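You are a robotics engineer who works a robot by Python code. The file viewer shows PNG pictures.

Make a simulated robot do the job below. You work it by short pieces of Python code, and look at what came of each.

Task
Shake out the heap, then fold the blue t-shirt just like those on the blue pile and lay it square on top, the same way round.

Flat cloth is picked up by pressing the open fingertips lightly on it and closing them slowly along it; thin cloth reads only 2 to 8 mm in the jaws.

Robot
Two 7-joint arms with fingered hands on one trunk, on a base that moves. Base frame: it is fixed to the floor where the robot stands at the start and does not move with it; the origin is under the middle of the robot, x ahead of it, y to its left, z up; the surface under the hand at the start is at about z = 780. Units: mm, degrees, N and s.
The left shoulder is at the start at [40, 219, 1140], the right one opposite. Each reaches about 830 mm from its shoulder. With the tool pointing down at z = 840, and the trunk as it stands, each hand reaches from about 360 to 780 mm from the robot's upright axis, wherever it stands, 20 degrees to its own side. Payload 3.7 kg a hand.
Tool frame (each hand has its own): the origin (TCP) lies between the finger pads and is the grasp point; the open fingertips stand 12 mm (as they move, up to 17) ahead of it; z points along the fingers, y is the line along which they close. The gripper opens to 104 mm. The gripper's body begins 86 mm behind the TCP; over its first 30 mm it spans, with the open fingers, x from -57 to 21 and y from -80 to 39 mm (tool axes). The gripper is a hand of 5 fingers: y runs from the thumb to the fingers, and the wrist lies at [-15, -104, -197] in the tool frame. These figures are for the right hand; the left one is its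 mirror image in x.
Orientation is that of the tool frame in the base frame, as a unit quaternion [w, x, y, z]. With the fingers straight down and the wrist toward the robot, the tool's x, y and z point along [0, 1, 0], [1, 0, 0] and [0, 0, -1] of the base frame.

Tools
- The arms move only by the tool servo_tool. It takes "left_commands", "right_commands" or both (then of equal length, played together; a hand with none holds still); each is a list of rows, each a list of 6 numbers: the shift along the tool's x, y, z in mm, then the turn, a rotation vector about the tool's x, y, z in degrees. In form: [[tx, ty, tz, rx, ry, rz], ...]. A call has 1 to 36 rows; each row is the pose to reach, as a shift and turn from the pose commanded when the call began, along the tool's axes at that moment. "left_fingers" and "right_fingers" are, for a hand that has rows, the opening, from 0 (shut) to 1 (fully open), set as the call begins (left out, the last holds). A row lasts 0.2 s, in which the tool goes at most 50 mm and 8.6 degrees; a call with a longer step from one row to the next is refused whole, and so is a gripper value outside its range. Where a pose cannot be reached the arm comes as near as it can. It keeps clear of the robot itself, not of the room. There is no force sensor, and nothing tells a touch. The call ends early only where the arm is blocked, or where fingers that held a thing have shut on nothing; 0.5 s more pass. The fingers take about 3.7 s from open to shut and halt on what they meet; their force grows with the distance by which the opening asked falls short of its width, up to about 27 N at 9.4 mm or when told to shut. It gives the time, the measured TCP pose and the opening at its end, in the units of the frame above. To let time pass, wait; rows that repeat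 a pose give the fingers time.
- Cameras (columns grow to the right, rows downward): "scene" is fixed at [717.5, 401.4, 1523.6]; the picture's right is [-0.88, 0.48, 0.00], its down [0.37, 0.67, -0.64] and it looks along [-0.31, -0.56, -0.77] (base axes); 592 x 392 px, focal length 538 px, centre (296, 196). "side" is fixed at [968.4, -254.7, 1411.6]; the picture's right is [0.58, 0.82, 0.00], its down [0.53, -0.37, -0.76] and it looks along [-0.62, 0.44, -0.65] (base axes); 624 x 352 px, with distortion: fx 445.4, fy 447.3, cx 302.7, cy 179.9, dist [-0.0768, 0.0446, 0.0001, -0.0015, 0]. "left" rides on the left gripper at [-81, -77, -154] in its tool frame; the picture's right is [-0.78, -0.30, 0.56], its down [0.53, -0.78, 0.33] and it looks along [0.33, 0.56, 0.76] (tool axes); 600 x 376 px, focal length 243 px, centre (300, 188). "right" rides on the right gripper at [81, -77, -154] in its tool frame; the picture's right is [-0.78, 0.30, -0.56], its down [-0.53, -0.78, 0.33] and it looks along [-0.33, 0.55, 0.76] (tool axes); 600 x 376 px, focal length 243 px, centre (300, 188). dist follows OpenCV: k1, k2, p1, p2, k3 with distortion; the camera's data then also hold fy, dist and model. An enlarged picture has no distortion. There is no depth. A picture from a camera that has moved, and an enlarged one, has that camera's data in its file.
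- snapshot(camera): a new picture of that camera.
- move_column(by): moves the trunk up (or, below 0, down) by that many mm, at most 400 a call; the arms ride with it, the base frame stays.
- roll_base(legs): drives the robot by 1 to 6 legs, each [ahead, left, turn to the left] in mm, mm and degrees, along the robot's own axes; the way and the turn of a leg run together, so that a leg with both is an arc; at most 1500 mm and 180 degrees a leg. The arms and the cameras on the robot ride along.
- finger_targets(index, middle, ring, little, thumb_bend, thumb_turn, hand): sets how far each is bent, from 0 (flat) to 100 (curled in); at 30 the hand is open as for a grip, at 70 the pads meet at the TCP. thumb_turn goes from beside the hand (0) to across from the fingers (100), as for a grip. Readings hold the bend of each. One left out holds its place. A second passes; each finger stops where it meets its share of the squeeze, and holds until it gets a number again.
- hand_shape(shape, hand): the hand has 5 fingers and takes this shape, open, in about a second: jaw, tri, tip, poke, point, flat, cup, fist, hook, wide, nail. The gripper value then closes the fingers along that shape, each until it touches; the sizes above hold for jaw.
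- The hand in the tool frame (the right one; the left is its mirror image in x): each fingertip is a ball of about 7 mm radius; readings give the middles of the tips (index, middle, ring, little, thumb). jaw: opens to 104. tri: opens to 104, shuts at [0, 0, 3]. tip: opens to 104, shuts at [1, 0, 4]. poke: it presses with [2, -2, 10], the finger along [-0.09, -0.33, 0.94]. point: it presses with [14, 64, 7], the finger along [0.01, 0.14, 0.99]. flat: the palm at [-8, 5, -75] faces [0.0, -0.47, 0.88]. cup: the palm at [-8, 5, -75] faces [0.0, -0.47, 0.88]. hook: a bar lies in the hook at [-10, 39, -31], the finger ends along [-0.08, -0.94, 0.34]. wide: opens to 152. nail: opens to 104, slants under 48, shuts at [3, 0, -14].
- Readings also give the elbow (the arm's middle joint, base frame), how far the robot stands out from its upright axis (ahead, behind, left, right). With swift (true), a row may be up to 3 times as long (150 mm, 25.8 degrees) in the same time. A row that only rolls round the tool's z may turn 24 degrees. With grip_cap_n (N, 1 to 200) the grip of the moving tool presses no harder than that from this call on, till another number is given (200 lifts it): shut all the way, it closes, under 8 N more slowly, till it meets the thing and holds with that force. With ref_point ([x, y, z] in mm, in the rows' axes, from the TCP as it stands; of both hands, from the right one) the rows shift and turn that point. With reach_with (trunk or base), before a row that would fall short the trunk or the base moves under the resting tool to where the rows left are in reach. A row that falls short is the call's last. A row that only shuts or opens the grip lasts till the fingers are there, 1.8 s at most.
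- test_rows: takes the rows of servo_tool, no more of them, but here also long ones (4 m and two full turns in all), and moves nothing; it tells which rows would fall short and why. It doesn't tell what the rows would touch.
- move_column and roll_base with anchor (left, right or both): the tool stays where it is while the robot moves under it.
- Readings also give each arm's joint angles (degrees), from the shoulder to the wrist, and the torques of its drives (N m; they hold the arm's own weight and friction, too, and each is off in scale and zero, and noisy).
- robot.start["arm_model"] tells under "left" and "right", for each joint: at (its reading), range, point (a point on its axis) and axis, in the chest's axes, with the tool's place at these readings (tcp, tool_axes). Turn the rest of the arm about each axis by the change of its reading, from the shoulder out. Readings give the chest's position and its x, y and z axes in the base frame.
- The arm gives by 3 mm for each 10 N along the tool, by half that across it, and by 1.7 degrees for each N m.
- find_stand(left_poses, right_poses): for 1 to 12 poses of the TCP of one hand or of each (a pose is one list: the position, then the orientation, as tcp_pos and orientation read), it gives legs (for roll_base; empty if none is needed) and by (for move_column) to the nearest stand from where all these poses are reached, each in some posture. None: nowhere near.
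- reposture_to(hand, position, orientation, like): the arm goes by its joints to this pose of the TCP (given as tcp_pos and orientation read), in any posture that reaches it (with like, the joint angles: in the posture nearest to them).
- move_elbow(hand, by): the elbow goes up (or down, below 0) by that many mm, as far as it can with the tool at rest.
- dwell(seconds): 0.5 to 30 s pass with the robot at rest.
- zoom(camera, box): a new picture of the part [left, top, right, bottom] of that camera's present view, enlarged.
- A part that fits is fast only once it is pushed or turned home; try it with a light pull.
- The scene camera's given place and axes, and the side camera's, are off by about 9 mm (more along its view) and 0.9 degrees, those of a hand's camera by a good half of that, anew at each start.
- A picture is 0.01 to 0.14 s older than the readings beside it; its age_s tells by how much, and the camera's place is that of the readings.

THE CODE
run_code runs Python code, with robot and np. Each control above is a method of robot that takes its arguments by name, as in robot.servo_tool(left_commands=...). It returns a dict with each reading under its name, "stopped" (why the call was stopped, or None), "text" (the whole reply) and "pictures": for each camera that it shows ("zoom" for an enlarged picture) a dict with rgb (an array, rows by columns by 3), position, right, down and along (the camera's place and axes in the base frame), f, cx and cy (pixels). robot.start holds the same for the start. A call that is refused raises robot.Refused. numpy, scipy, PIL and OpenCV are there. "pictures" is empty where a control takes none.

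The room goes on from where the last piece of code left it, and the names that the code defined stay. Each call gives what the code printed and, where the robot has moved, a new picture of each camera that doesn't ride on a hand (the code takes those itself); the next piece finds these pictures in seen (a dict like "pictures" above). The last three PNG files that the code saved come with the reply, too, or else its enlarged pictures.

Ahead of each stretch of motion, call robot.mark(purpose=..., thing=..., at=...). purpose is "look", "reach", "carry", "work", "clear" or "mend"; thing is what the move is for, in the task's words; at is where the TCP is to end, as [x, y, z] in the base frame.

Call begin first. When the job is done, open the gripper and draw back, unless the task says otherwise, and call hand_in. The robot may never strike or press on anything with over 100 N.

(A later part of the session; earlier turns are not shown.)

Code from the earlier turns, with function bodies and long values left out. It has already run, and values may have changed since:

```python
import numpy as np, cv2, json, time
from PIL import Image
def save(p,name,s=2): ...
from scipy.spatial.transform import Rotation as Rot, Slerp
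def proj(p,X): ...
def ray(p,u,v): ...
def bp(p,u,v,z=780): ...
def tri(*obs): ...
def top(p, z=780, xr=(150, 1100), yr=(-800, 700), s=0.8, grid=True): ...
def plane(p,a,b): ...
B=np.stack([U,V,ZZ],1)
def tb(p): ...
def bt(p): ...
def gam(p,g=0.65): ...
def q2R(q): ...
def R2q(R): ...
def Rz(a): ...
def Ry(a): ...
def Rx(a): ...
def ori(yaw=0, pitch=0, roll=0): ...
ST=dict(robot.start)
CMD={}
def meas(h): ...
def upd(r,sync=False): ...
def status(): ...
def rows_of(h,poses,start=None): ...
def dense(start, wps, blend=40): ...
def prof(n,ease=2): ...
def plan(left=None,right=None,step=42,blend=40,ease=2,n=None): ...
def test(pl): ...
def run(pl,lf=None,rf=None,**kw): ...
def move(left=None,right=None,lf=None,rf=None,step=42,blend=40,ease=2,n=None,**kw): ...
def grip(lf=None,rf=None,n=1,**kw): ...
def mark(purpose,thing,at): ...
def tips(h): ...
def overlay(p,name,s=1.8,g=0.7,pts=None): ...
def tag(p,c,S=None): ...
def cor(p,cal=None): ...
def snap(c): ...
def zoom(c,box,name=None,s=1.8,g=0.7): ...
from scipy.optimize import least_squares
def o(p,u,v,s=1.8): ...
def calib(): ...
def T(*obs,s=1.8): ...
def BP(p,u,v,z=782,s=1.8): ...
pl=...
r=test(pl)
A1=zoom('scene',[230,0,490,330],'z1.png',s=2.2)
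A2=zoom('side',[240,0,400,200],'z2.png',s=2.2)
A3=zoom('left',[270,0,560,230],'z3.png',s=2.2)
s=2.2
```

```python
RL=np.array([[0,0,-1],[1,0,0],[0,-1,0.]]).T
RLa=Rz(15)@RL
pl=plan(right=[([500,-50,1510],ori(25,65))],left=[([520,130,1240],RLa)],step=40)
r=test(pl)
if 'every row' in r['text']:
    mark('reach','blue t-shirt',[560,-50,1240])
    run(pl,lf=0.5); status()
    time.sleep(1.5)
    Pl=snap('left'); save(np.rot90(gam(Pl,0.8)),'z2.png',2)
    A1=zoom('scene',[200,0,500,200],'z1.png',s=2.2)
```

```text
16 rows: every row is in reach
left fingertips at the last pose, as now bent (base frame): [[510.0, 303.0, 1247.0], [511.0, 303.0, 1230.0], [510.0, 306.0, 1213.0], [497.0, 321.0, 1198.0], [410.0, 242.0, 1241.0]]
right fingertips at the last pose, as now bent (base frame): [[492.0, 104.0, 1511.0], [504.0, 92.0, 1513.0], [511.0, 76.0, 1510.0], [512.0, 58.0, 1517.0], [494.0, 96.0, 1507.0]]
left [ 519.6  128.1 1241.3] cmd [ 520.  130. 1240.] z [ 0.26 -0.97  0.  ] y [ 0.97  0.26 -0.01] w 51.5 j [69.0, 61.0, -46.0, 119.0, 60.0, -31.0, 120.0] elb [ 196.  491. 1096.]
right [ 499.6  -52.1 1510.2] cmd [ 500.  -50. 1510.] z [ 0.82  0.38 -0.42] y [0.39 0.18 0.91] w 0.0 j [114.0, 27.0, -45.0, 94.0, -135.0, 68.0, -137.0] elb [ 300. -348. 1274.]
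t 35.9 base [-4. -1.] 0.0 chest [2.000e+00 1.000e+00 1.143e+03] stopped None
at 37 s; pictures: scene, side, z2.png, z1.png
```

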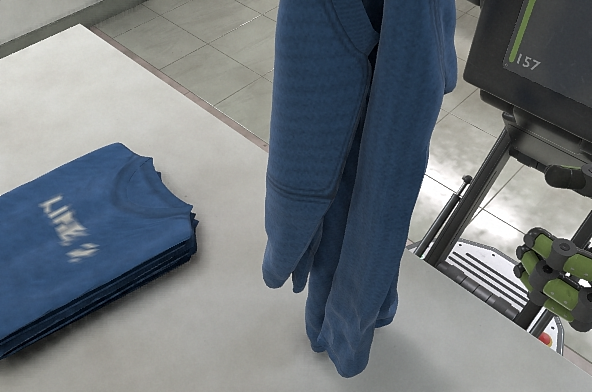

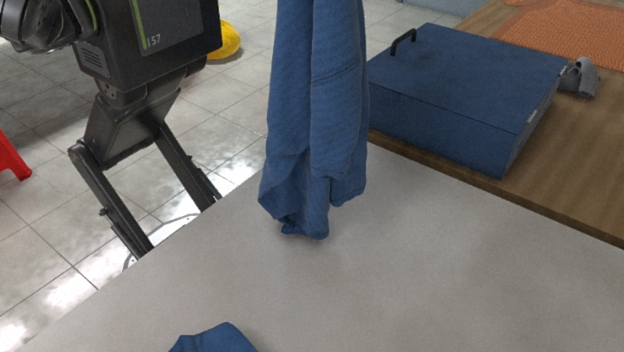

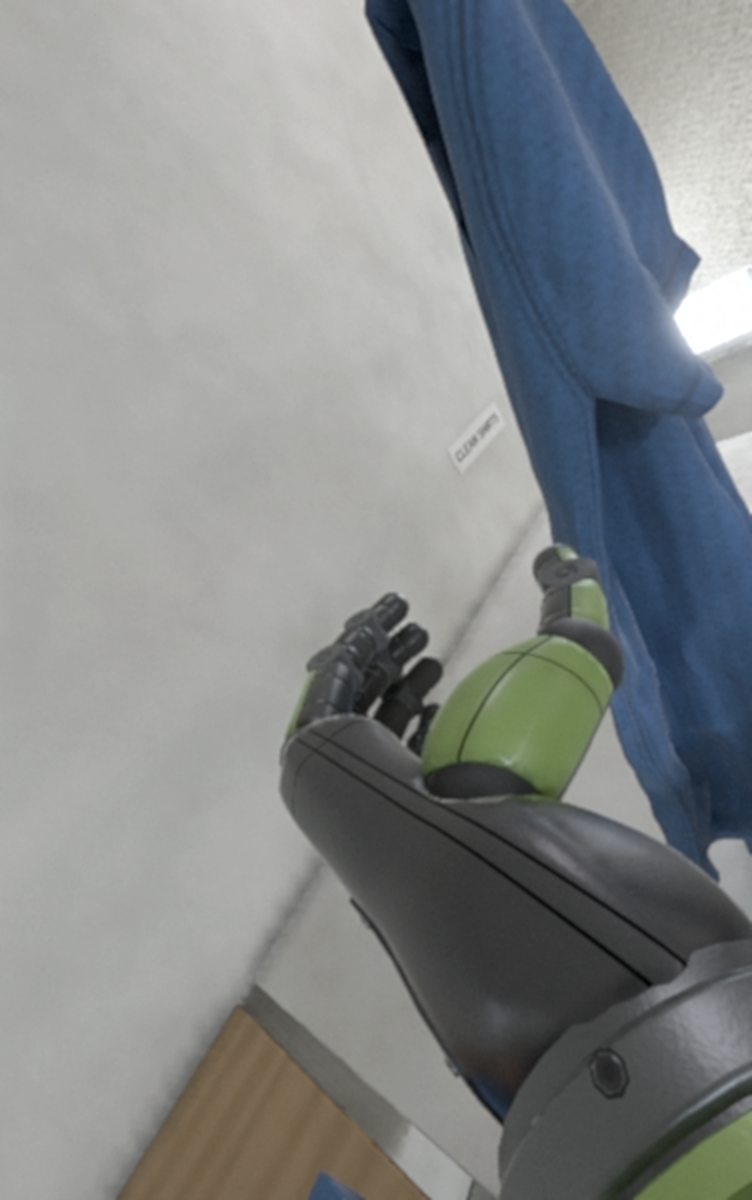

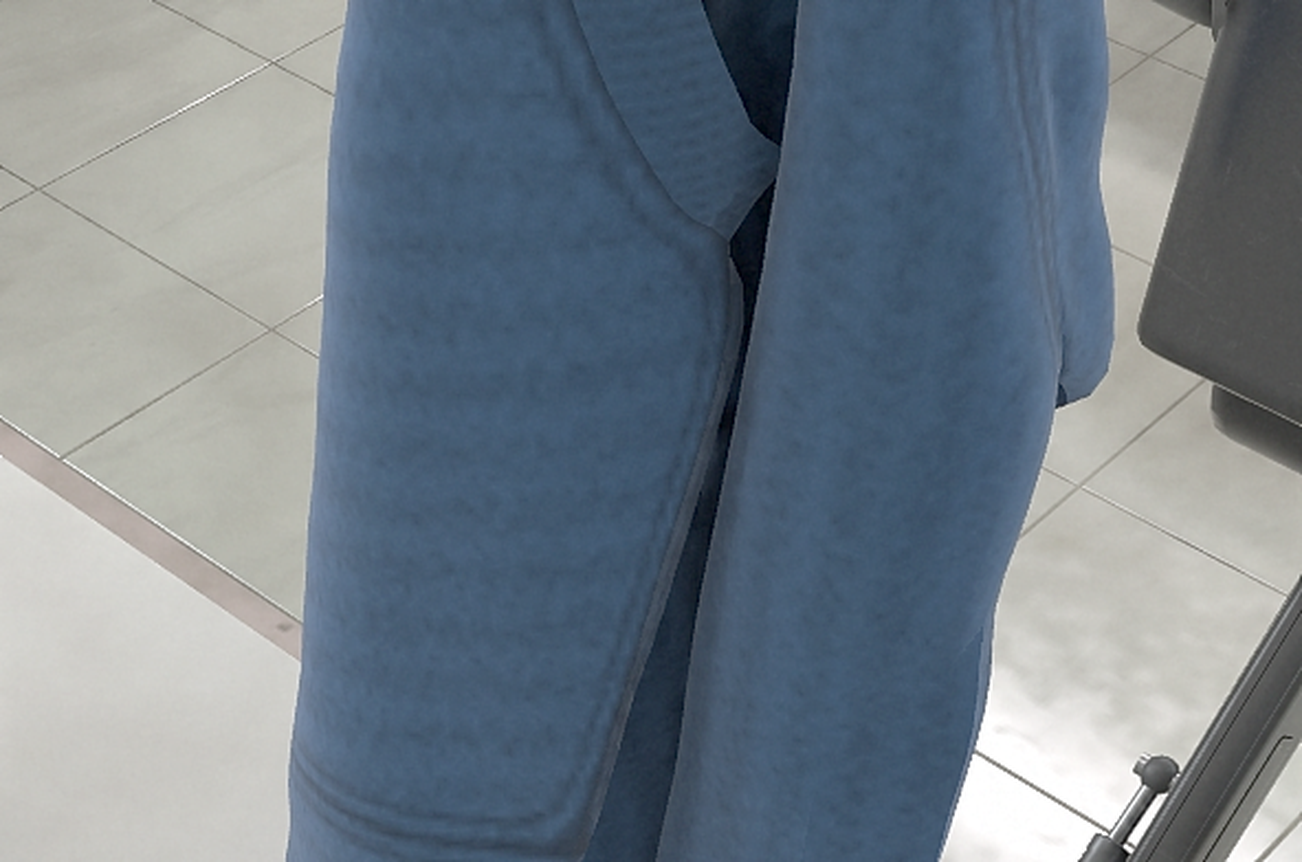

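```python
def rect(p,o,ex,ey,w,h,s=3):
    p=cor(p); X,Y=np.meshgrid(np.arange(0,w,1/s),np.arange(0,h,1/s))
    W=tb(o)+X[...,None]*tb(ex)+Y[...,None]*tb(ey)
    uv=np.nan_to_num(proj(p,W),nan=-10).astype(np.float32)
    return cv2.remap(p['rgb'],uv[...,0],uv[...,1],cv2.INTER_CUBIC)
B1=zoom('scene',[270,0,450,120],'z1.png',s=2.0,g=0.5)
B2=zoom('side',[270,0,400,110],'z3.png',s=2.0,g=0.6)
Zp2=zoom('scene',[90,130,230,260])
a=rect(Zp2,[470,-600,824],[0,1,0],[1,0,0],320,220,s=3.5)
a=a.astype(float); a=np.clip((a-30)*2.2,0,255).astype(np.uint8)
Image.fromarray(a).save('z2.png')
```

```text
at 37 s; pictures: z1.png, z3.png, z2.png
```

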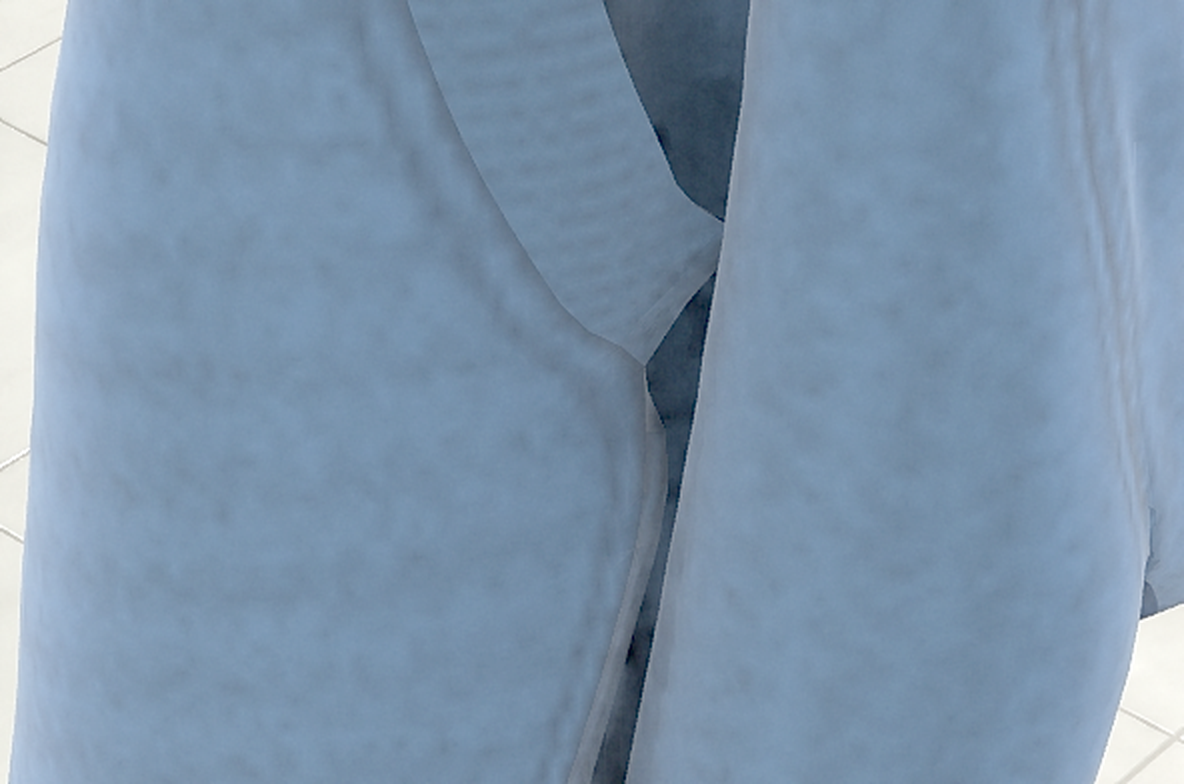

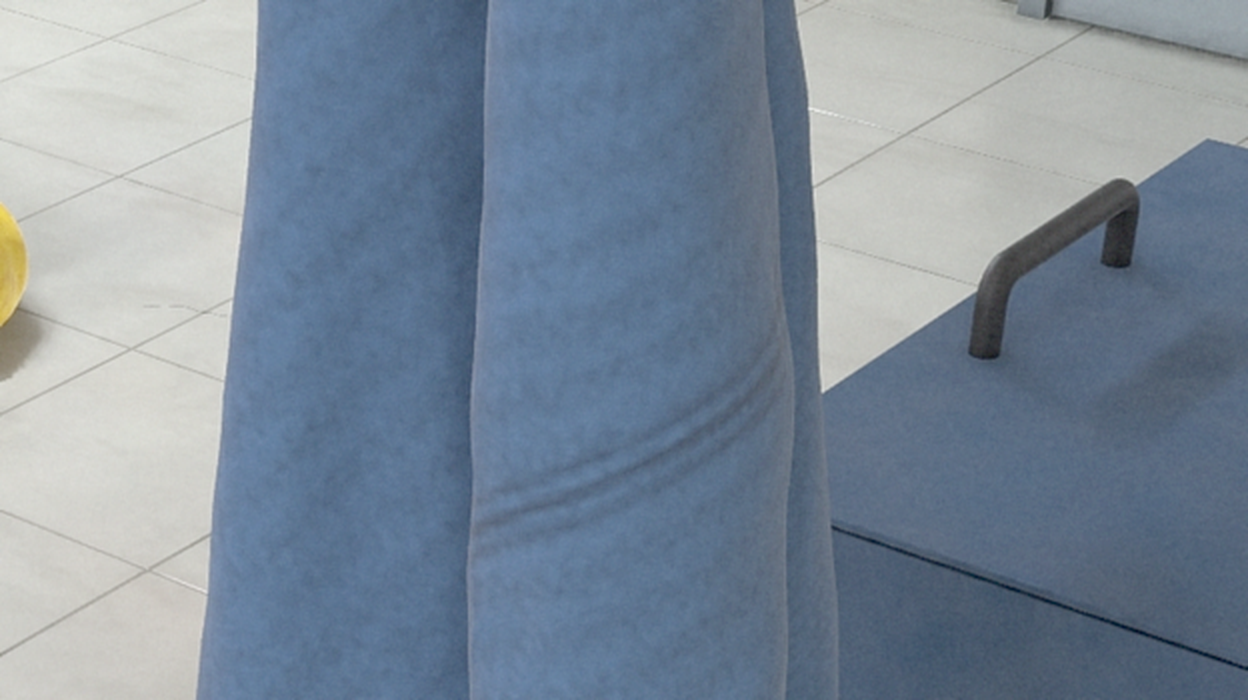

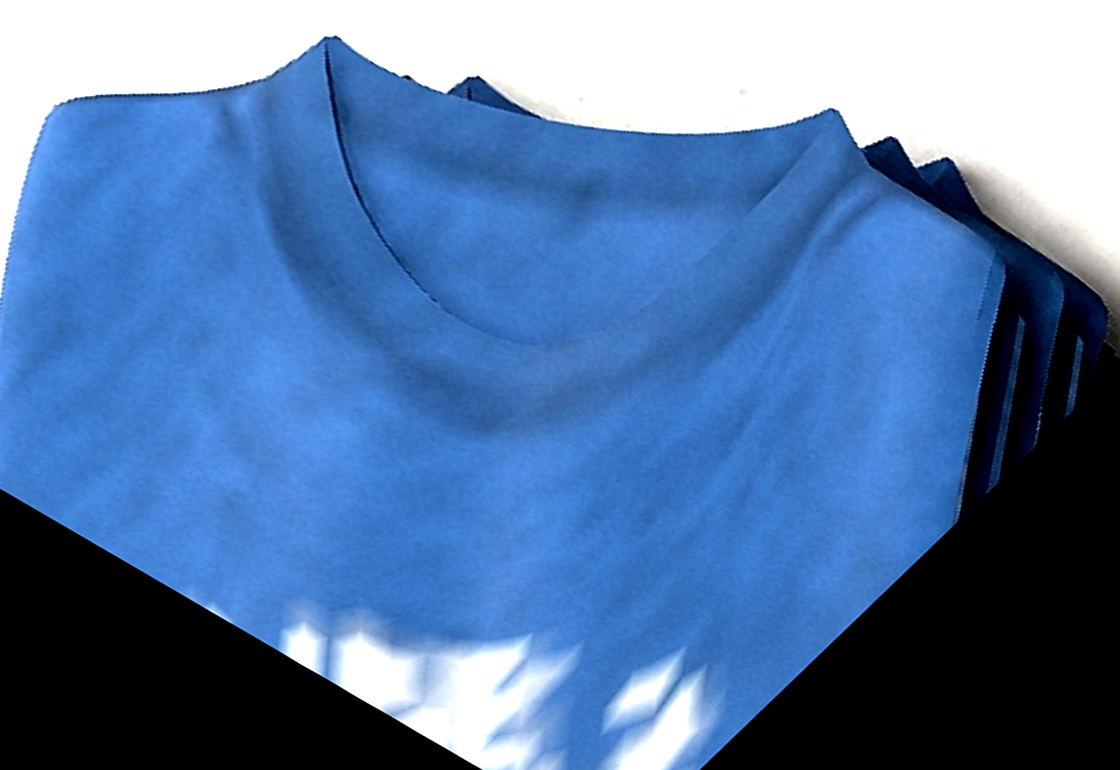

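```python
C1=zoom('right',[120,220,360,376],'z1.png',s=1.8)
C2=zoom('left',[440,140,600,376]); save(np.rot90(gam(C2,0.7)),'z2.png',1.8)
print(bt(C1['position']),bt(C2['position']))
pts=[[500,-50,z] for z in (1510,1480,1450,1420,1390)]
print((proj(C1,np.array([tb(p) for p in pts]))*1.8).round().tolist())
print((proj(Pl,np.array([tb(p) for p in pts]))).round().tolist())
```

```text
[ 313.09961486  -47.7187677  1504.72551168] [ 409.14421949  256.45526966 1320.78589201]
[[801.0, 57.0], [711.0, 213.0], [616.0, 379.0], [514.0, 555.0], [406.0, 744.0]]
[[725.0, 180.0], [674.0, 201.0], [628.0, 219.0], [586.0, 236.0], [548.0, 251.0]]
at 37 s; pictures: z1.png, z2.png
```

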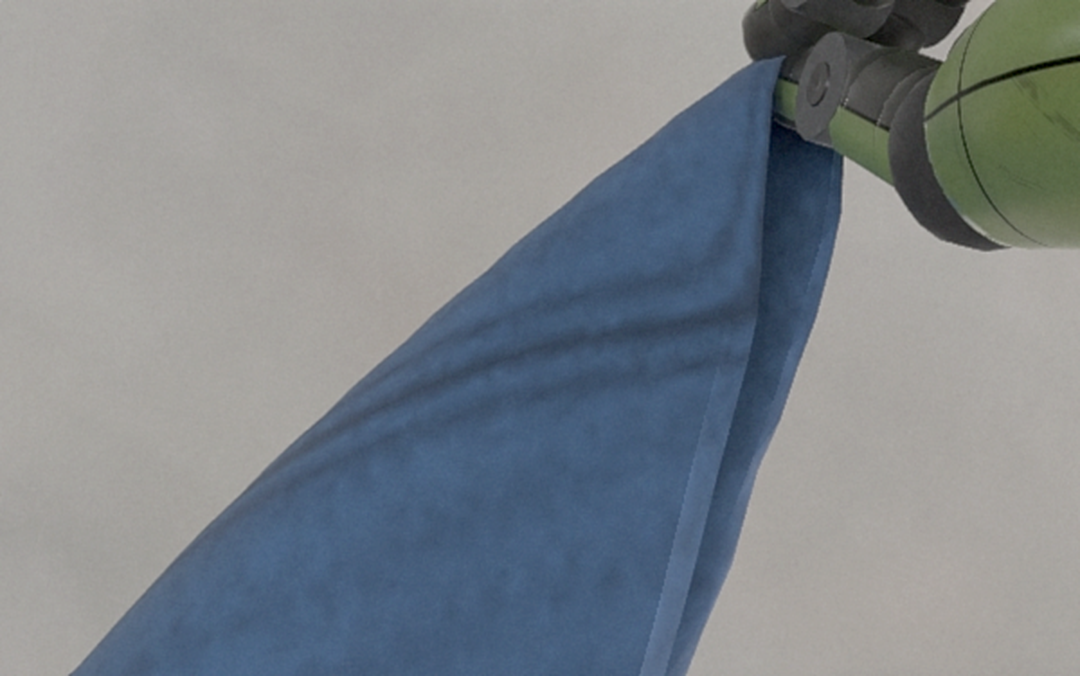

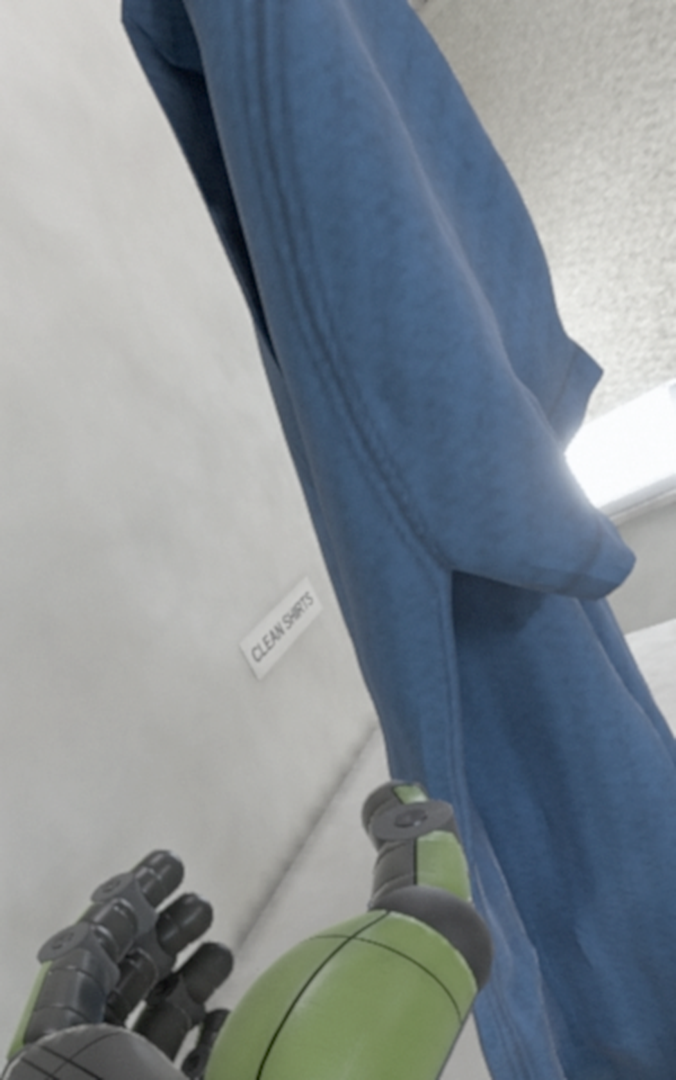

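```python
AM=robot.start['arm_model']
def fk(h,q):
    m=AM[h]; R=np.eye(3); t=np.zeros(3); pts=[]
    for i in range(7):
        a=np.array(m['axis'][i]);a=a/np.linalg.norm(a);p=np.array(m['point'][i]); pts.append(R@p+t)
        Ri=Rot.from_rotvec(a*np.radians(q[i]-m['at'][i])).as_matrix()
        t=R@(p-Ri@p)+t; R=R@Ri
    return R@np.array(m['tcp'])+t, R@np.array(m['tool_axes']).T, np.array(pts)
def chest():
    return bt(ST['chest position']), B.T@np.array(ST['chest axes']).T
def ik(h,p,R,q0=None,ch=None):
    c,C=ch or chest(); p=C.T@(np.asarray(p,float)-c); R=C.T@R
    q0=np.array(ST[h+'_joint angles'] if q0 is None else q0,float); rg=np.array(AM[h]['range'])
    def f(q):
        a,Ra,_=fk(h,q); return np.r_[a-p,Rot.from_matrix(R.T@Ra).as_rotvec(degrees=True)*4,0.02*(q-q0)]
    r=least_squares(f,np.clip(q0,rg[:,0]+3.1,rg[:,1]-3.1),bounds=(rg[:,0]+3,rg[:,1]-3))
    return r.x,np.linalg.norm(r.fun[:6]),fk(h,r.x)[2]@C.T+c
for h in('left','right'):
    c,C=chest(); print(C@fk(h,ST[h+'_joint angles'])[0]+c, meas(h)[0])
def hs(h,az,pitch=0):
    # handshake pose: fingers horizontal toward azimuth az, index up; pitch>0 tilts the fingers down
    R=np.array([[0,0,-1],[0,1,0],[1,0,0.]]).T if h=='left' else np.array([[0,0,1],[0,-1,0],[1,0,0.]]).T
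    return Rz(az)@Ry(pitch)@R
for pos in([400,0,1420],[420,-60,1400],[380,30,1350]):
  for yaw,pit in((135,65),(150,65),(150,45),(170,45)):
    pl=plan(right=[((np.array(pos)+CMD['right'][0])/2,ori((25+yaw)/2,(65+pit)/2)),(pos,ori(yaw,pit))])
    r=robot.test_rows(right_commands=rows_of('right',pl['right'])); print(pos,yaw,pit,r['text'].split('\n')[0][:230])
  for az in(-110,-125,-140):
    pl=plan(left=[(np.array(pos)+[20,15,-45],hs('left',az))])
    r=robot.test_rows(left_commands=rows_of('left',pl['left'])); print(' L',az,r['text'].split('\n')[0][:230])
```

```text
[ 517.08575081  127.6355585  1242.61201857] [ 519.64883114  128.06522672 1241.3       ]
[ 496.27120628  -53.8898288  1512.34037565] [ 499.58440268  -52.1427329  1510.2       ]
[400, 0, 1420] 135 65 every row is in reach
[400, 0, 1420] 150 65 right hand would fall short: row 7, 8, 9, 10, 11, 12, 13, 14, 15, 16, 17, 18, 19, 20 (row 7: joint 7 at its end (1 is at the shoulder); short by 7.0 mm and 6.0 degrees; no clear posture reaches the last pose from here; it does wit
[400, 0, 1420] 150 45 right hand would fall short: row 7, 8, 9, 10, 11, 12, 13, 14, 15, 16, 17, 18, 19, 20 (row 7: joint 7 at its end (1 is at the shoulder); short by 10.0 mm and 9.0 degrees; no clear posture reaches the last pose from here; it does wi
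[400, 0, 1420] 170 45 right hand would fall short: row 7, 8, 9, 10, 11, 12, 13, 14, 15, 16, 17, 18, 19, 20, 21, 22, 23 (row 7: joint 7 at its end (1 is at the shoulder); short by 10.0 mm and 10.0 degrees; no clear posture reaches the last pose from her
 L -110 every row is in reach
 L -125 every row is in reach
 L -140 every row is in reach
[420, -60, 1400] 135 65 every row is in reach
[420, -60, 1400] 150 65 right hand would fall short: row 7, 8, 9, 10, 11, 12, 13, 14, 15, 16, 17, 18, 19, 20 (row 7: joint 7 at its end (1 is at the shoulder); short by 9.0 mm and 8.0 degrees; no clear posture reaches the last pose from here; it does wit
[420, -60, 1400] 150 45 right hand would fall short: row 6, 7, 8, 9, 10, 11, 12, 13, 14, 15, 16, 17, 18, 19, 20 (row 6: joint 7 at its end (1 is at the shoulder); short by 4.0 mm and 4.0 degrees; no clear posture reaches the last pose from here; it does 
[420, -60, 1400] 170 45 right hand would fall short: row 6, 7, 8, 9, 10, 11, 12, 13, 14, 15, 16, 17, 18, 19, 20, 21, 22, 23 (row 6: joint 7 at its end (1 is at the shoulder); short by 3.0 mm and 4.0 degrees; no clear posture reaches the last pose from he
 L -110 every row is in reach
 L -125 every row is in reach
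 L -140 every row is in reach
[380, 30, 1350] 135 65 every row is in reach
[380, 30, 1350] 150 65 every row is in reach
[380, 30, 1350] 150 45 right hand would fall short: row 7, 8, 9, 10, 11, 12, 13, 14, 15, 16, 17, 18, 19, 20 (row 7: joint 7 at its end (1 is at the shoulder); short by 11.0 mm and 6.0 degrees; the last pose is in reach with the trunk moved by 50.0 mm; w
[380, 30, 1350] 170 45 right hand would fall short: row 7, 8, 9, 10, 11, 12, 13, 14, 15, 16, 17, 18, 19, 20, 21, 22, 23 (row 7: joint 7 at its end (1 is at the shoulder); short by 11.0 mm and 7.0 degrees; no clear posture reaches the last pose from here
 L -110 every row is in reach
 L -125 every row is in reach
 L -140 every row is in reach
at 37 s; pictures: scene, side
```

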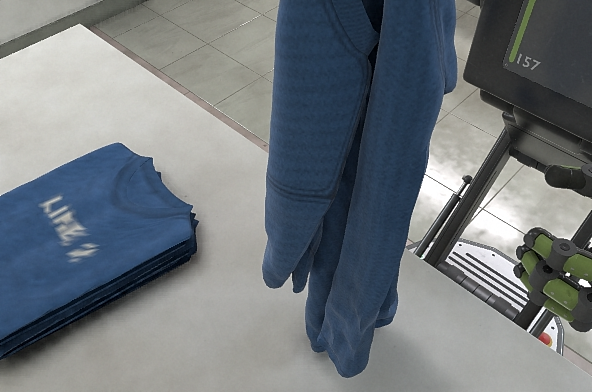

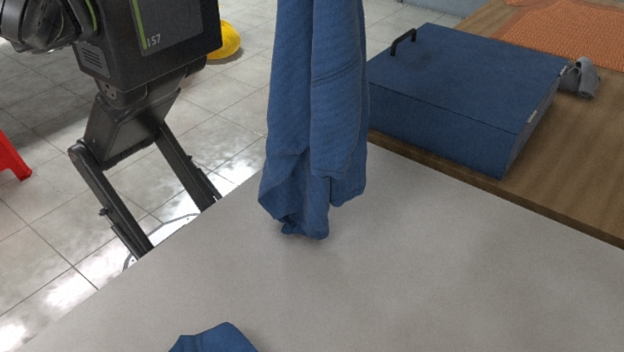

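```python
pos=np.array([400,0,1430])
pl=plan(right=[((pos+CMD['right'][0])/2,ori(80,65)),(pos,ori(135,65))],left=[([530,120,1320],hs('left',-110)),([497,76,1385],hs('left',-138))])
r=test(pl)
if 'every row' in r['text']:
    mark('reach','blue t-shirt',[414,5,1385])
    run(pl,lf=0.4); status()
    time.sleep(2)
    C1=zoom('right',[120,200,400,376],'z1.png',s=1.8)
    C2=zoom('left',[330,150,600,376],'z2.png',1.8)
```

```text
18 rows: right hand would fall short: row 7, 8, 9, 10, 11, 12, 13, 14, 15, 16, 17, 18 (row 7: joint 7 at its end (1 is at the shoulder); short by 6.0 mm and 5.0 degrees; another posture of the arm reaches the last pose; with reach_with the robot looks for a place from which the rows are in reach)
left fingertips at the last pose, as now bent (base frame): [[479.0, 196.0, 1392.0], [479.0, 197.0, 1375.0], [482.0, 199.0, 1359.0], [490.0, 208.0, 1344.0], [422.0, 231.0, 1386.0]]
right fingertips at the last pose, as now bent (base frame): [[375.0, 112.0, 1431.0], [383.0, 128.0, 1433.0], [396.0, 140.0, 1430.0], [412.0, 147.0, 1437.0], [383.0, 117.0, 1427.0]]
at 37 s; pictures: scene, side
```

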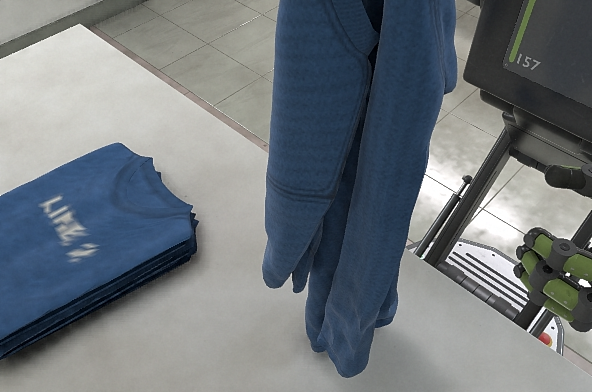

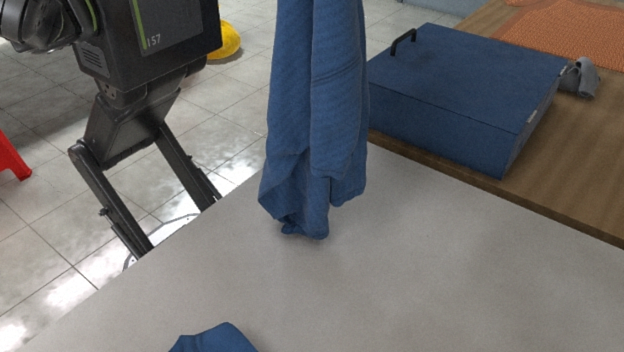

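```python
for pos in ([400,0,1430],[400,0,1400],[400,-30,1400]):
 pos=np.array(pos)
 for pm,pe,fz in((65,65,0.8),(75,70,0.5),(75,75,0.8),(80,70,0.8)):
    mid=(pos+CMD['right'][0])/2; mid[2]=1510+(pos[2]-1510)*fz
    pl=plan(right=[(mid,ori(80,pm)),(pos,ori(135,pe))])
    r=robot.test_rows(right_commands=rows_of('right',pl['right'])); 
    q=None;Q=[]
    for p,R in pl['right']:
        q,e,_=ik('right',p,R,q);Q.append(q)
    Q=np.array(Q)
    print(pos,pm,pe,fz,r['text'].split('\n')[0][:60],Q.min(0).round(),Q.max(0).round())
```

```text
[ 400    0 1430] 65 65 0.8 every row is in reach [  84.  -20.  -45.   75. -133.   47. -169.] [ 113.   31.   27.   96.  -80.  105. -138.]
[ 400    0 1430] 75 70 0.5 every row is in reach [  82.  -20.  -45.   77. -133.   38. -169.] [ 113.   31.   26.   97.  -79.  100. -138.]
[ 400    0 1430] 75 75 0.8 every row is in reach [  78.  -20.  -45.   79. -133.   37. -169.] [ 112.   33.   25.  100.  -78.   95. -138.]
[ 400    0 1430] 80 70 0.8 every row is in reach [  78.  -20.  -45.   77. -133.   31. -169.] [ 112.   34.   26.  102.  -79.  100. -138.]
[ 400    0 1400] 65 65 0.8 every row is in reach [  80.  -20.  -45.   78. -133.   46. -169.] [ 113.   32.   27.   99.  -78.  106. -138.]
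[ 400    0 1400] 75 70 0.5 every row is in reach [  79.  -20.  -45.   80. -133.   37. -169.] [ 113.   32.   25.  100.  -77.  102. -138.]
[ 400    0 1400] 75 75 0.8 every row is in reach [  75.  -20.  -45.   82. -133.   34. -169.] [ 112.   35.   24.  104.  -77.   97. -138.]
[ 400    0 1400] 80 70 0.8 every row is in reach [  74.  -20.  -45.   80. -134.   28. -169.] [ 112.   36.   25.  106.  -77.  102. -138.]
[ 400  -30 1400] 65 65 0.8 every row is in reach [  81.  -20.  -45.   75. -133.   45. -169.] [ 113.   35.   33.   99.  -78.  112. -138.]
[ 400  -30 1400] 75 70 0.5 every row is in reach [  79.  -20.  -45.   77. -133.   39. -169.] [ 112.   33.   31.  100.  -77.  107. -138.]
[ 400  -30 1400] 75 75 0.8 every row is in reach [  75.  -20.  -45.   80. -133.   36. -169.] [ 112.   35.   30.  104.  -76.  103. -138.]
[ 400  -30 1400] 80 70 0.8 every row is in reach [  73.  -20.  -45.   77. -133.   30. -169.] [ 112.   37.   31.  106.  -77.  107. -138.]
at 37 s; pictures: scene, side
```

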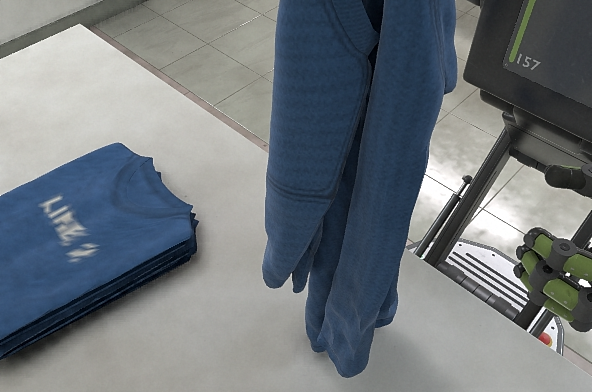

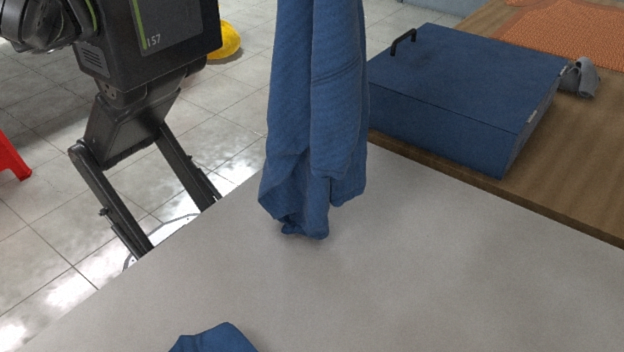

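```python
pos=np.array([400,0,1425]); mid=(pos+CMD['right'][0])/2; mid[2]=1442
pl=plan(right=[(mid,ori(80,72)),(pos,ori(135,68))],left=[([530,120,1320],hs('left',-110)),([497,76,1380],hs('left',-138))])
r=test(pl)
if 'every row' in r['text']:
    mark('reach','blue t-shirt',[414,5,1380])
    run(pl,lf=0.4); status()
    time.sleep(2)
    C1=zoom('right',[120,200,400,376],'z1.png',s=1.8)
    C2=zoom('left',[330,150,600,376],'z2.png',1.8)
```

```text
18 rows: every row is in reach
left fingertips at the last pose, as now bent (base frame): [[479.0, 196.0, 1387.0], [479.0, 197.0, 1370.0], [482.0, 199.0, 1354.0], [490.0, 208.0, 1339.0], [422.0, 231.0, 1381.0]]
right fingertips at the last pose, as now bent (base frame): [[375.0, 112.0, 1426.0], [383.0, 127.0, 1428.0], [396.0, 140.0, 1425.0], [412.0, 147.0, 1432.0], [382.0, 117.0, 1422.0]]
left [ 495.8   74.4 1381.3] cmd [ 497.   76. 1380.] z [-0.74 -0.67  0.  ] y [ 0.67 -0.74 -0.01] w 42.5 j [97.0, 20.0, -38.0, 44.0, 138.0, -90.0, 40.0] elb [ 337.  316. 1191.]
right [ 399.6   -1.7 1426.5] cmd [ 400.    0. 1425.] z [-0.65  0.66 -0.37] y [-0.26  0.27  0.93] w 0.0 j [123.0, 11.0, -110.0, 38.0, -129.0, -102.0, -68.0] elb [ 308. -257. 1306.]
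t 43.2 base [-4. -1.] 0.0 chest [4.000e+00 1.000e+00 1.138e+03] stopped None
at 44 s; pictures: scene, side, z1.png, z2.png
```

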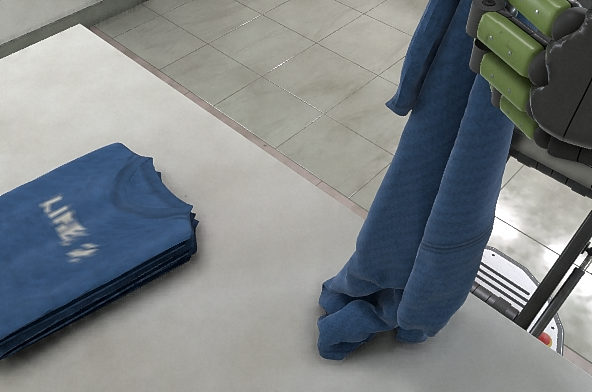

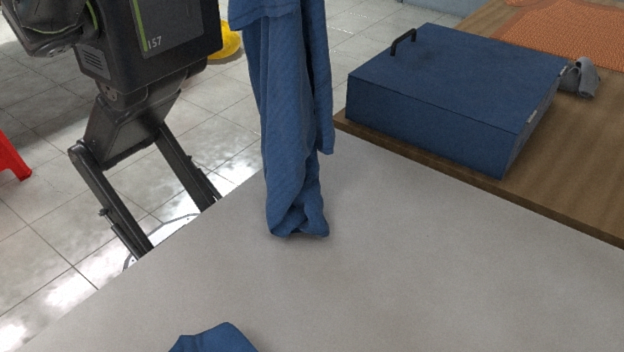

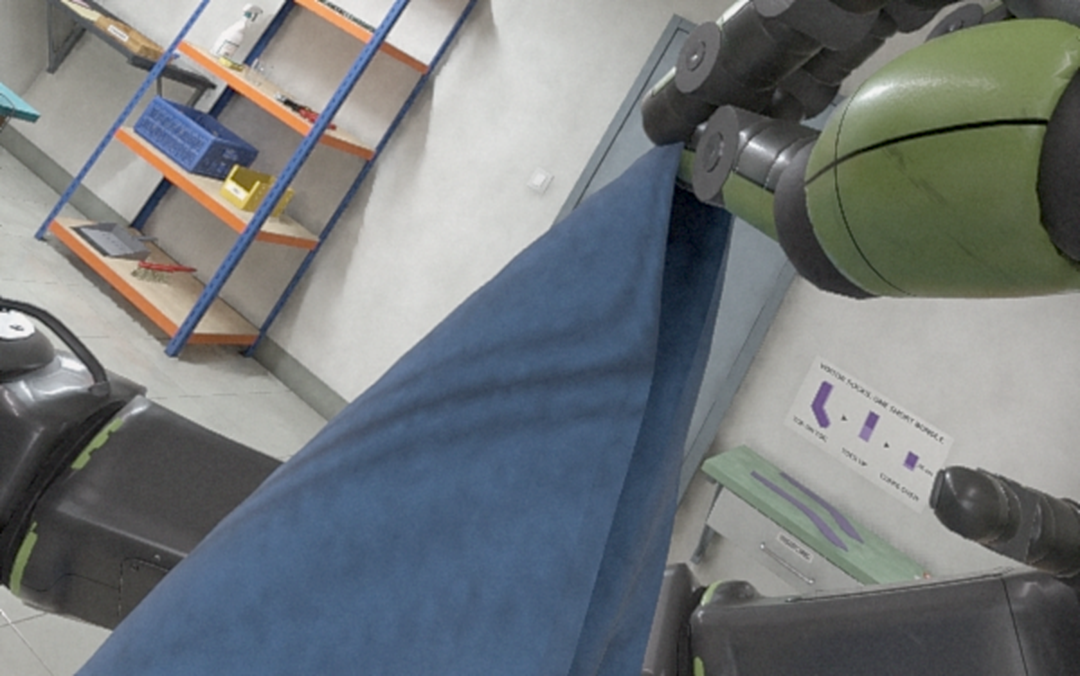

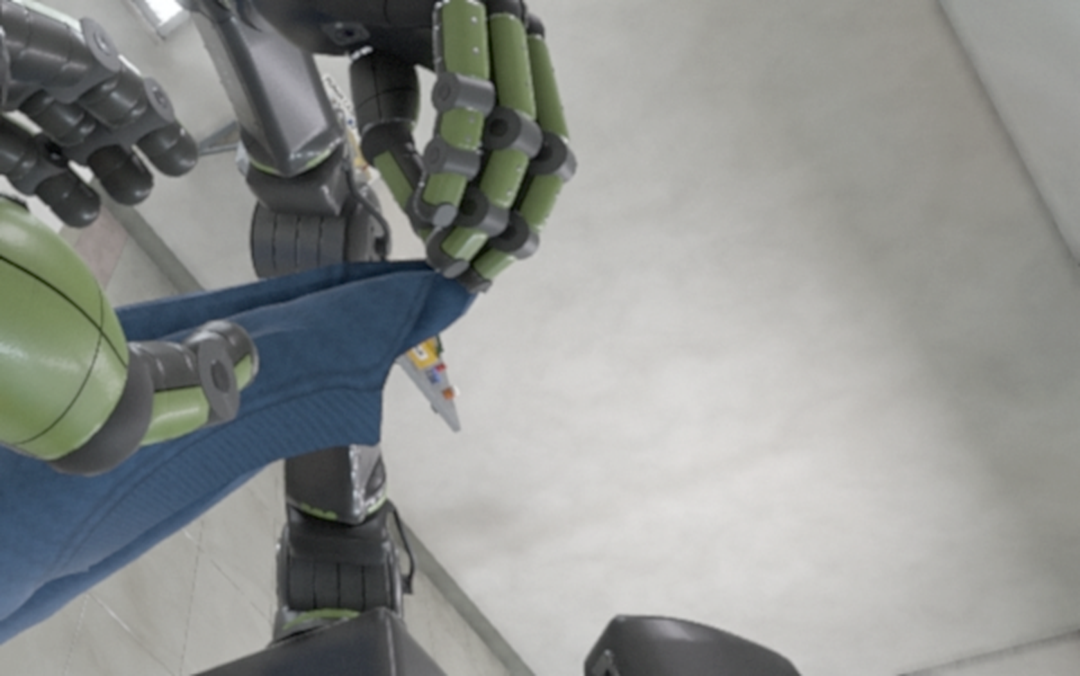

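```python
C2=zoom('left',[355,195,500,290]); save(gam(C2,0.5),'z2.png',2)
C1=zoom('right',[200,220,360,376]); save(gam(C1,0.55),'z1.png',2)
Pl=snap('left'); save(np.rot90(gam(Pl,0.6)),'z3.png',1.8)
print(bt(cor(C1)['position']),bt(cor(C2)['position']))
```

```text
[ 458.18959998 -176.6495615  1411.7382104 ] [ 560.79067741  232.35372815 1460.88570047]
at 44 s; pictures: z2.png, z1.png, z3.png
```

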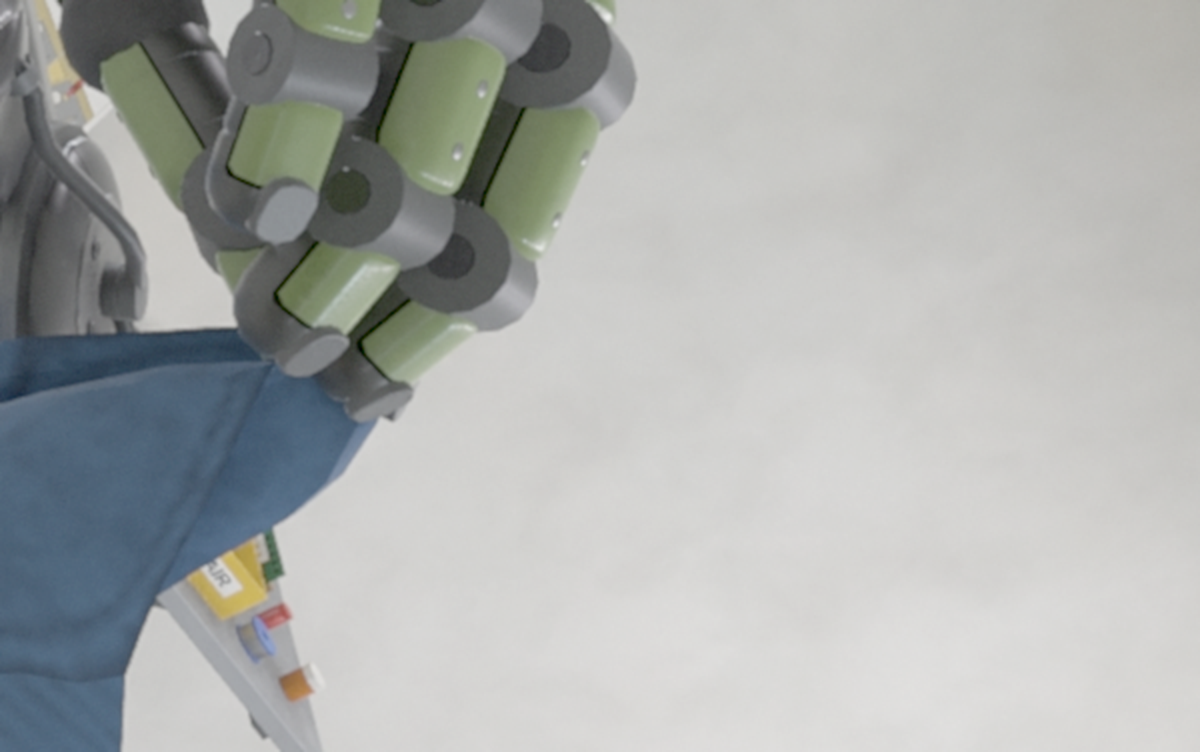

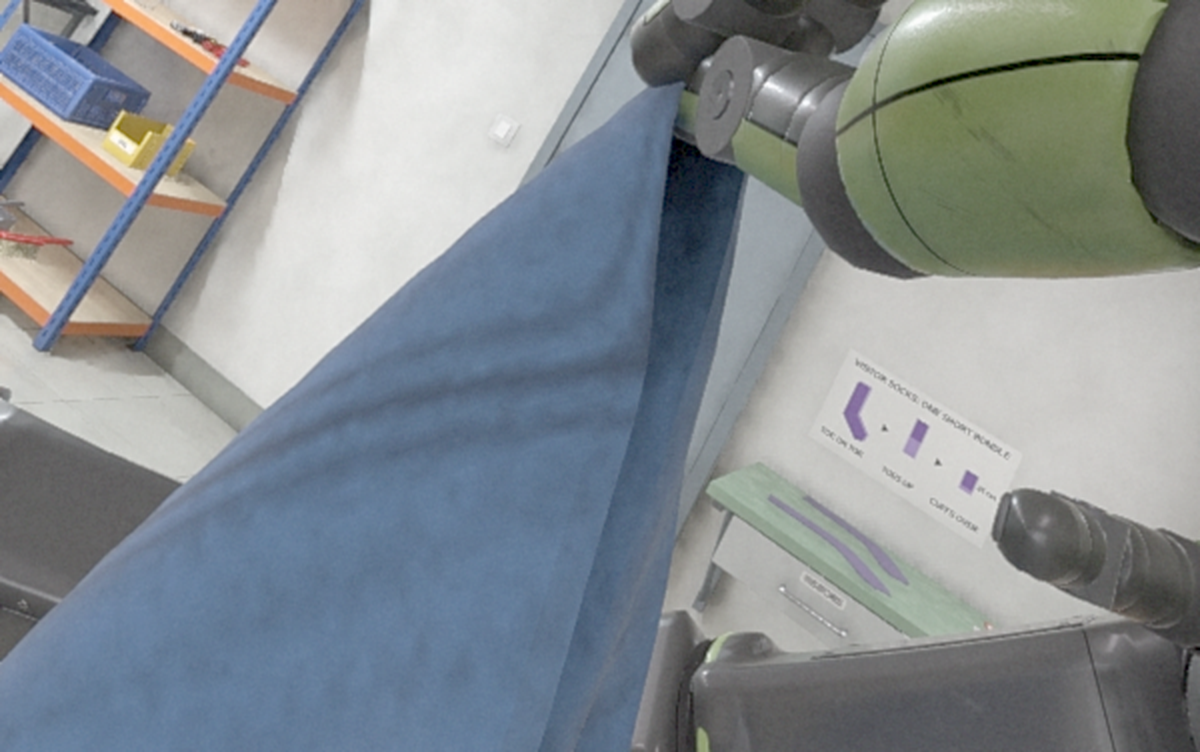

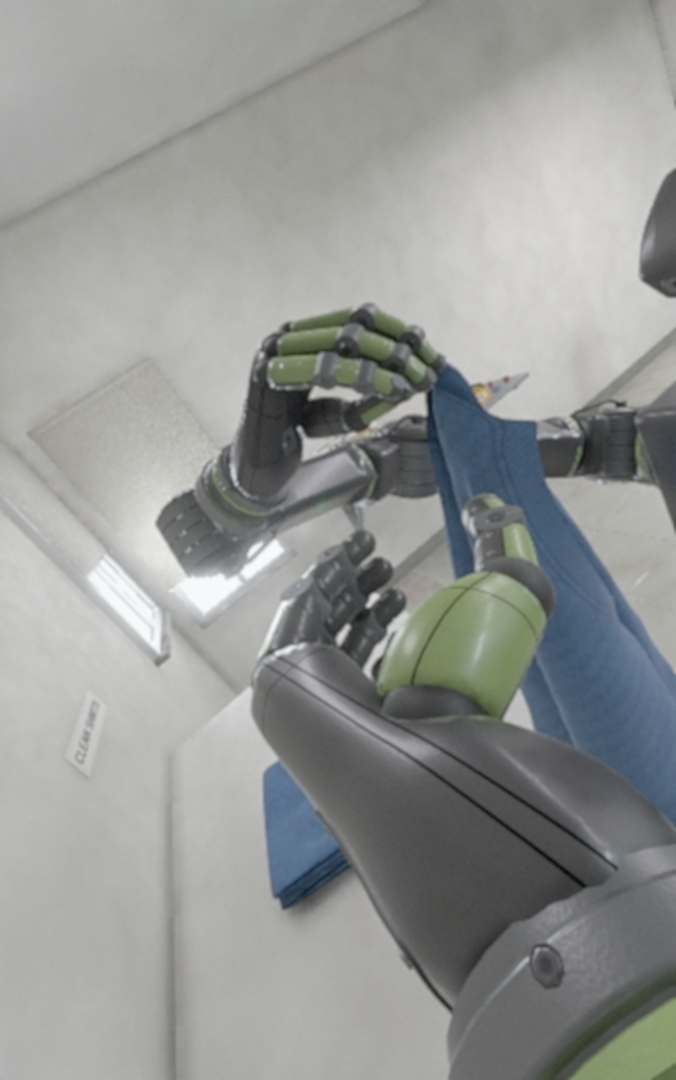

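```python
def cut(pa,pts,pb,line,sa=2,sb=2):
    pa=cor(pa);pb=cor(pb); n=np.cross(ray(pb,line[0][0]/sb,line[0][1]/sb),ray(pb,line[1][0]/sb,line[1][1]/sb))
    for u,v in pts:
        d=ray(pa,u/sa,v/sa); t=(pb['position']-pa['position'])@n/(d@n); X=pa['position']+t*d
        print(bt(X).round(1),(proj(pb,X)*sb).round())
print('edge'); cut(C1,[(668,150),(645,358),(615,480),(545,745)],C2,[(235,329),(0,340)])
print('mid fold'); cut(C1,[(743,180),(715,350),(680,520)],C2,[(200,363),(0,402)])
print('far fold ray pts'); 
for uv in[(300,390),(480,220)]:
    d=ray(cor(C1),uv[0]/2,uv[1]/2); print([bt(cor(C1)['position']+d*t).round().tolist() for t in(170,190)])
Pl2=zoom('left',[300,200,480,330]); save(gam(Pl2,0.5),'z2.png',2)
Sd=zoom('scene',[360,0,540,130]); save(gam(Sd,0.6),'z1.png',1.6)
```

```text
edge
[ 404.1  -15.  1412.1] [263. 328.]
[ 415.8  -18.  1387.9] [ 70. 337.]
[ 420.5  -21.7 1374.8] [-24. 341.]
[ 428.9  -29.1 1350.7] [-185.  349.]
mid fold
[4.1130e+02 1.4000e+00 1.4138e+03] [265. 350.]
[4.1920e+02 1.3000e+00 1.3912e+03] [ 87. 385.]
[4.2580e+02 1.0000e-01 1.3704e+03] [-67. 415.]
far fold ray pts
[[382.0, -32.0, 1364.0], [373.0, -15.0, 1359.0]]
[[388.0, -23.0, 1392.0], [380.0, -5.0, 1389.0]]
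at 44 s; pictures: z2.png, z1.png
```

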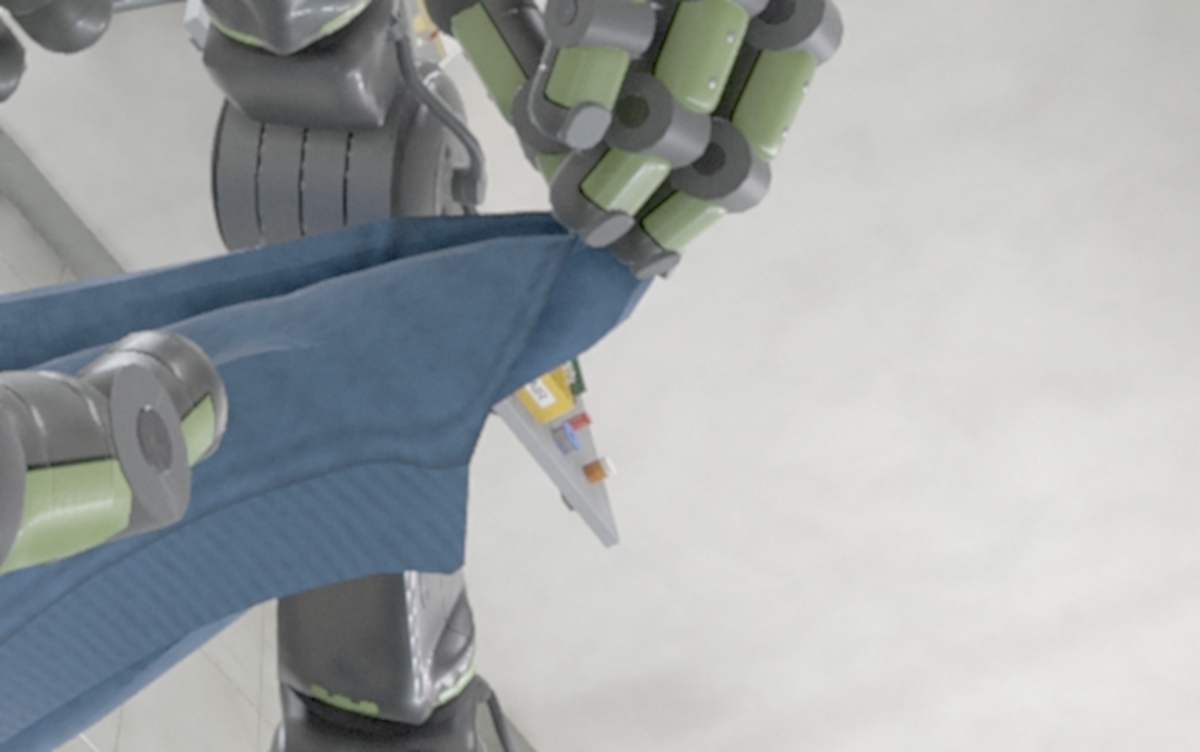

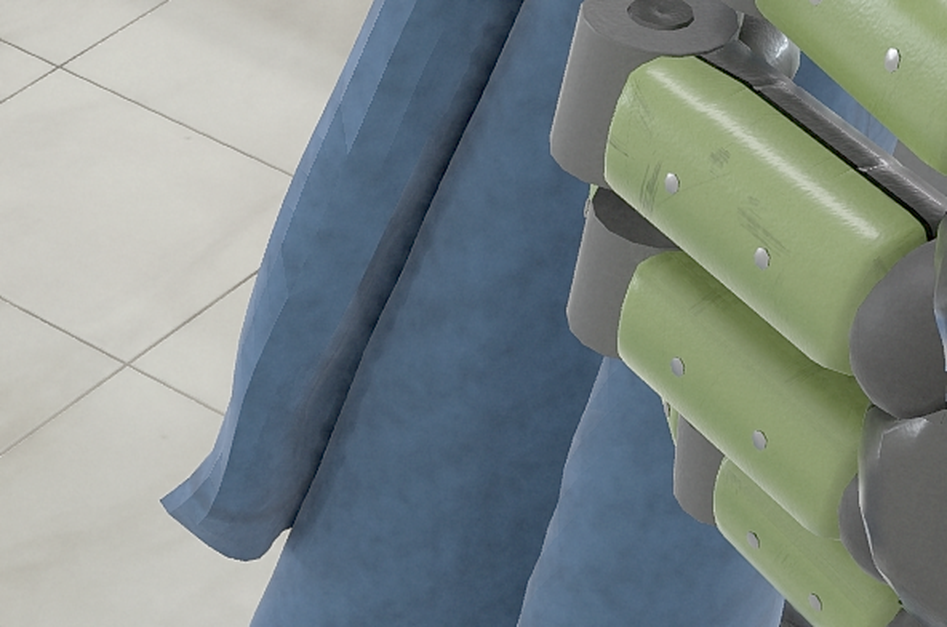

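```python
for az in(-160,-155,-150,-145):
    pl=plan(left=[([460,5,1383],hs('left',az)),([404,-23,1383],hs('left',az))],step=25)
    r=robot.test_rows(left_commands=rows_of('left',pl['left'])); print(az,r['text'].split('\n')[0][:200])
    if 'every row' in r['text']: break
AZ=az
mark('reach','blue t-shirt',[404,-23,1383])
move(left=[([470,15,1383],hs('left',AZ+3)),([440,-19,1383],hs('left',AZ))],lf=0.17,step=30); status()
C2=zoom('left',[355,195,500,290]); save(gam(C2,0.5),'z2.png',2)
C1=zoom('right',[200,220,360,376]); save(gam(C1,0.55),'z1.png',2)
print([bt(t).round(1).tolist() for t in tips('left')])
```

```text
-160 every row is in reach
left [ 439.9  -20.4 1383.8] cmd [ 440.  -19. 1383.] z [-0.94 -0.35  0.  ] y [ 0.35 -0.94 -0.  ] w 17.2 j [101.0, 3.0, -39.0, 32.0, 145.0, -100.0, 35.0] elb [ 348.  222. 1215.]
right [ 399.    -1.9 1426.4] cmd [ 400.    0. 1425.] z [-0.65  0.66 -0.37] y [-0.26  0.27  0.93] w 0.0 j [123.0, 11.0, -110.0, 39.0, -129.0, -102.0, -68.0] elb [ 308. -258. 1307.]
t 46.4 base [-4. -1.] 0.0 chest [   4.   -0. 1139.] stopped None
[[441.8, -36.0, 1390.0], [441.7, -36.6, 1372.5], [445.5, -34.9, 1357.0], [457.8, -33.4, 1340.5], [431.0, -5.7, 1384.3]]
at 46 s; pictures: scene, side, z2.png, z1.png
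```

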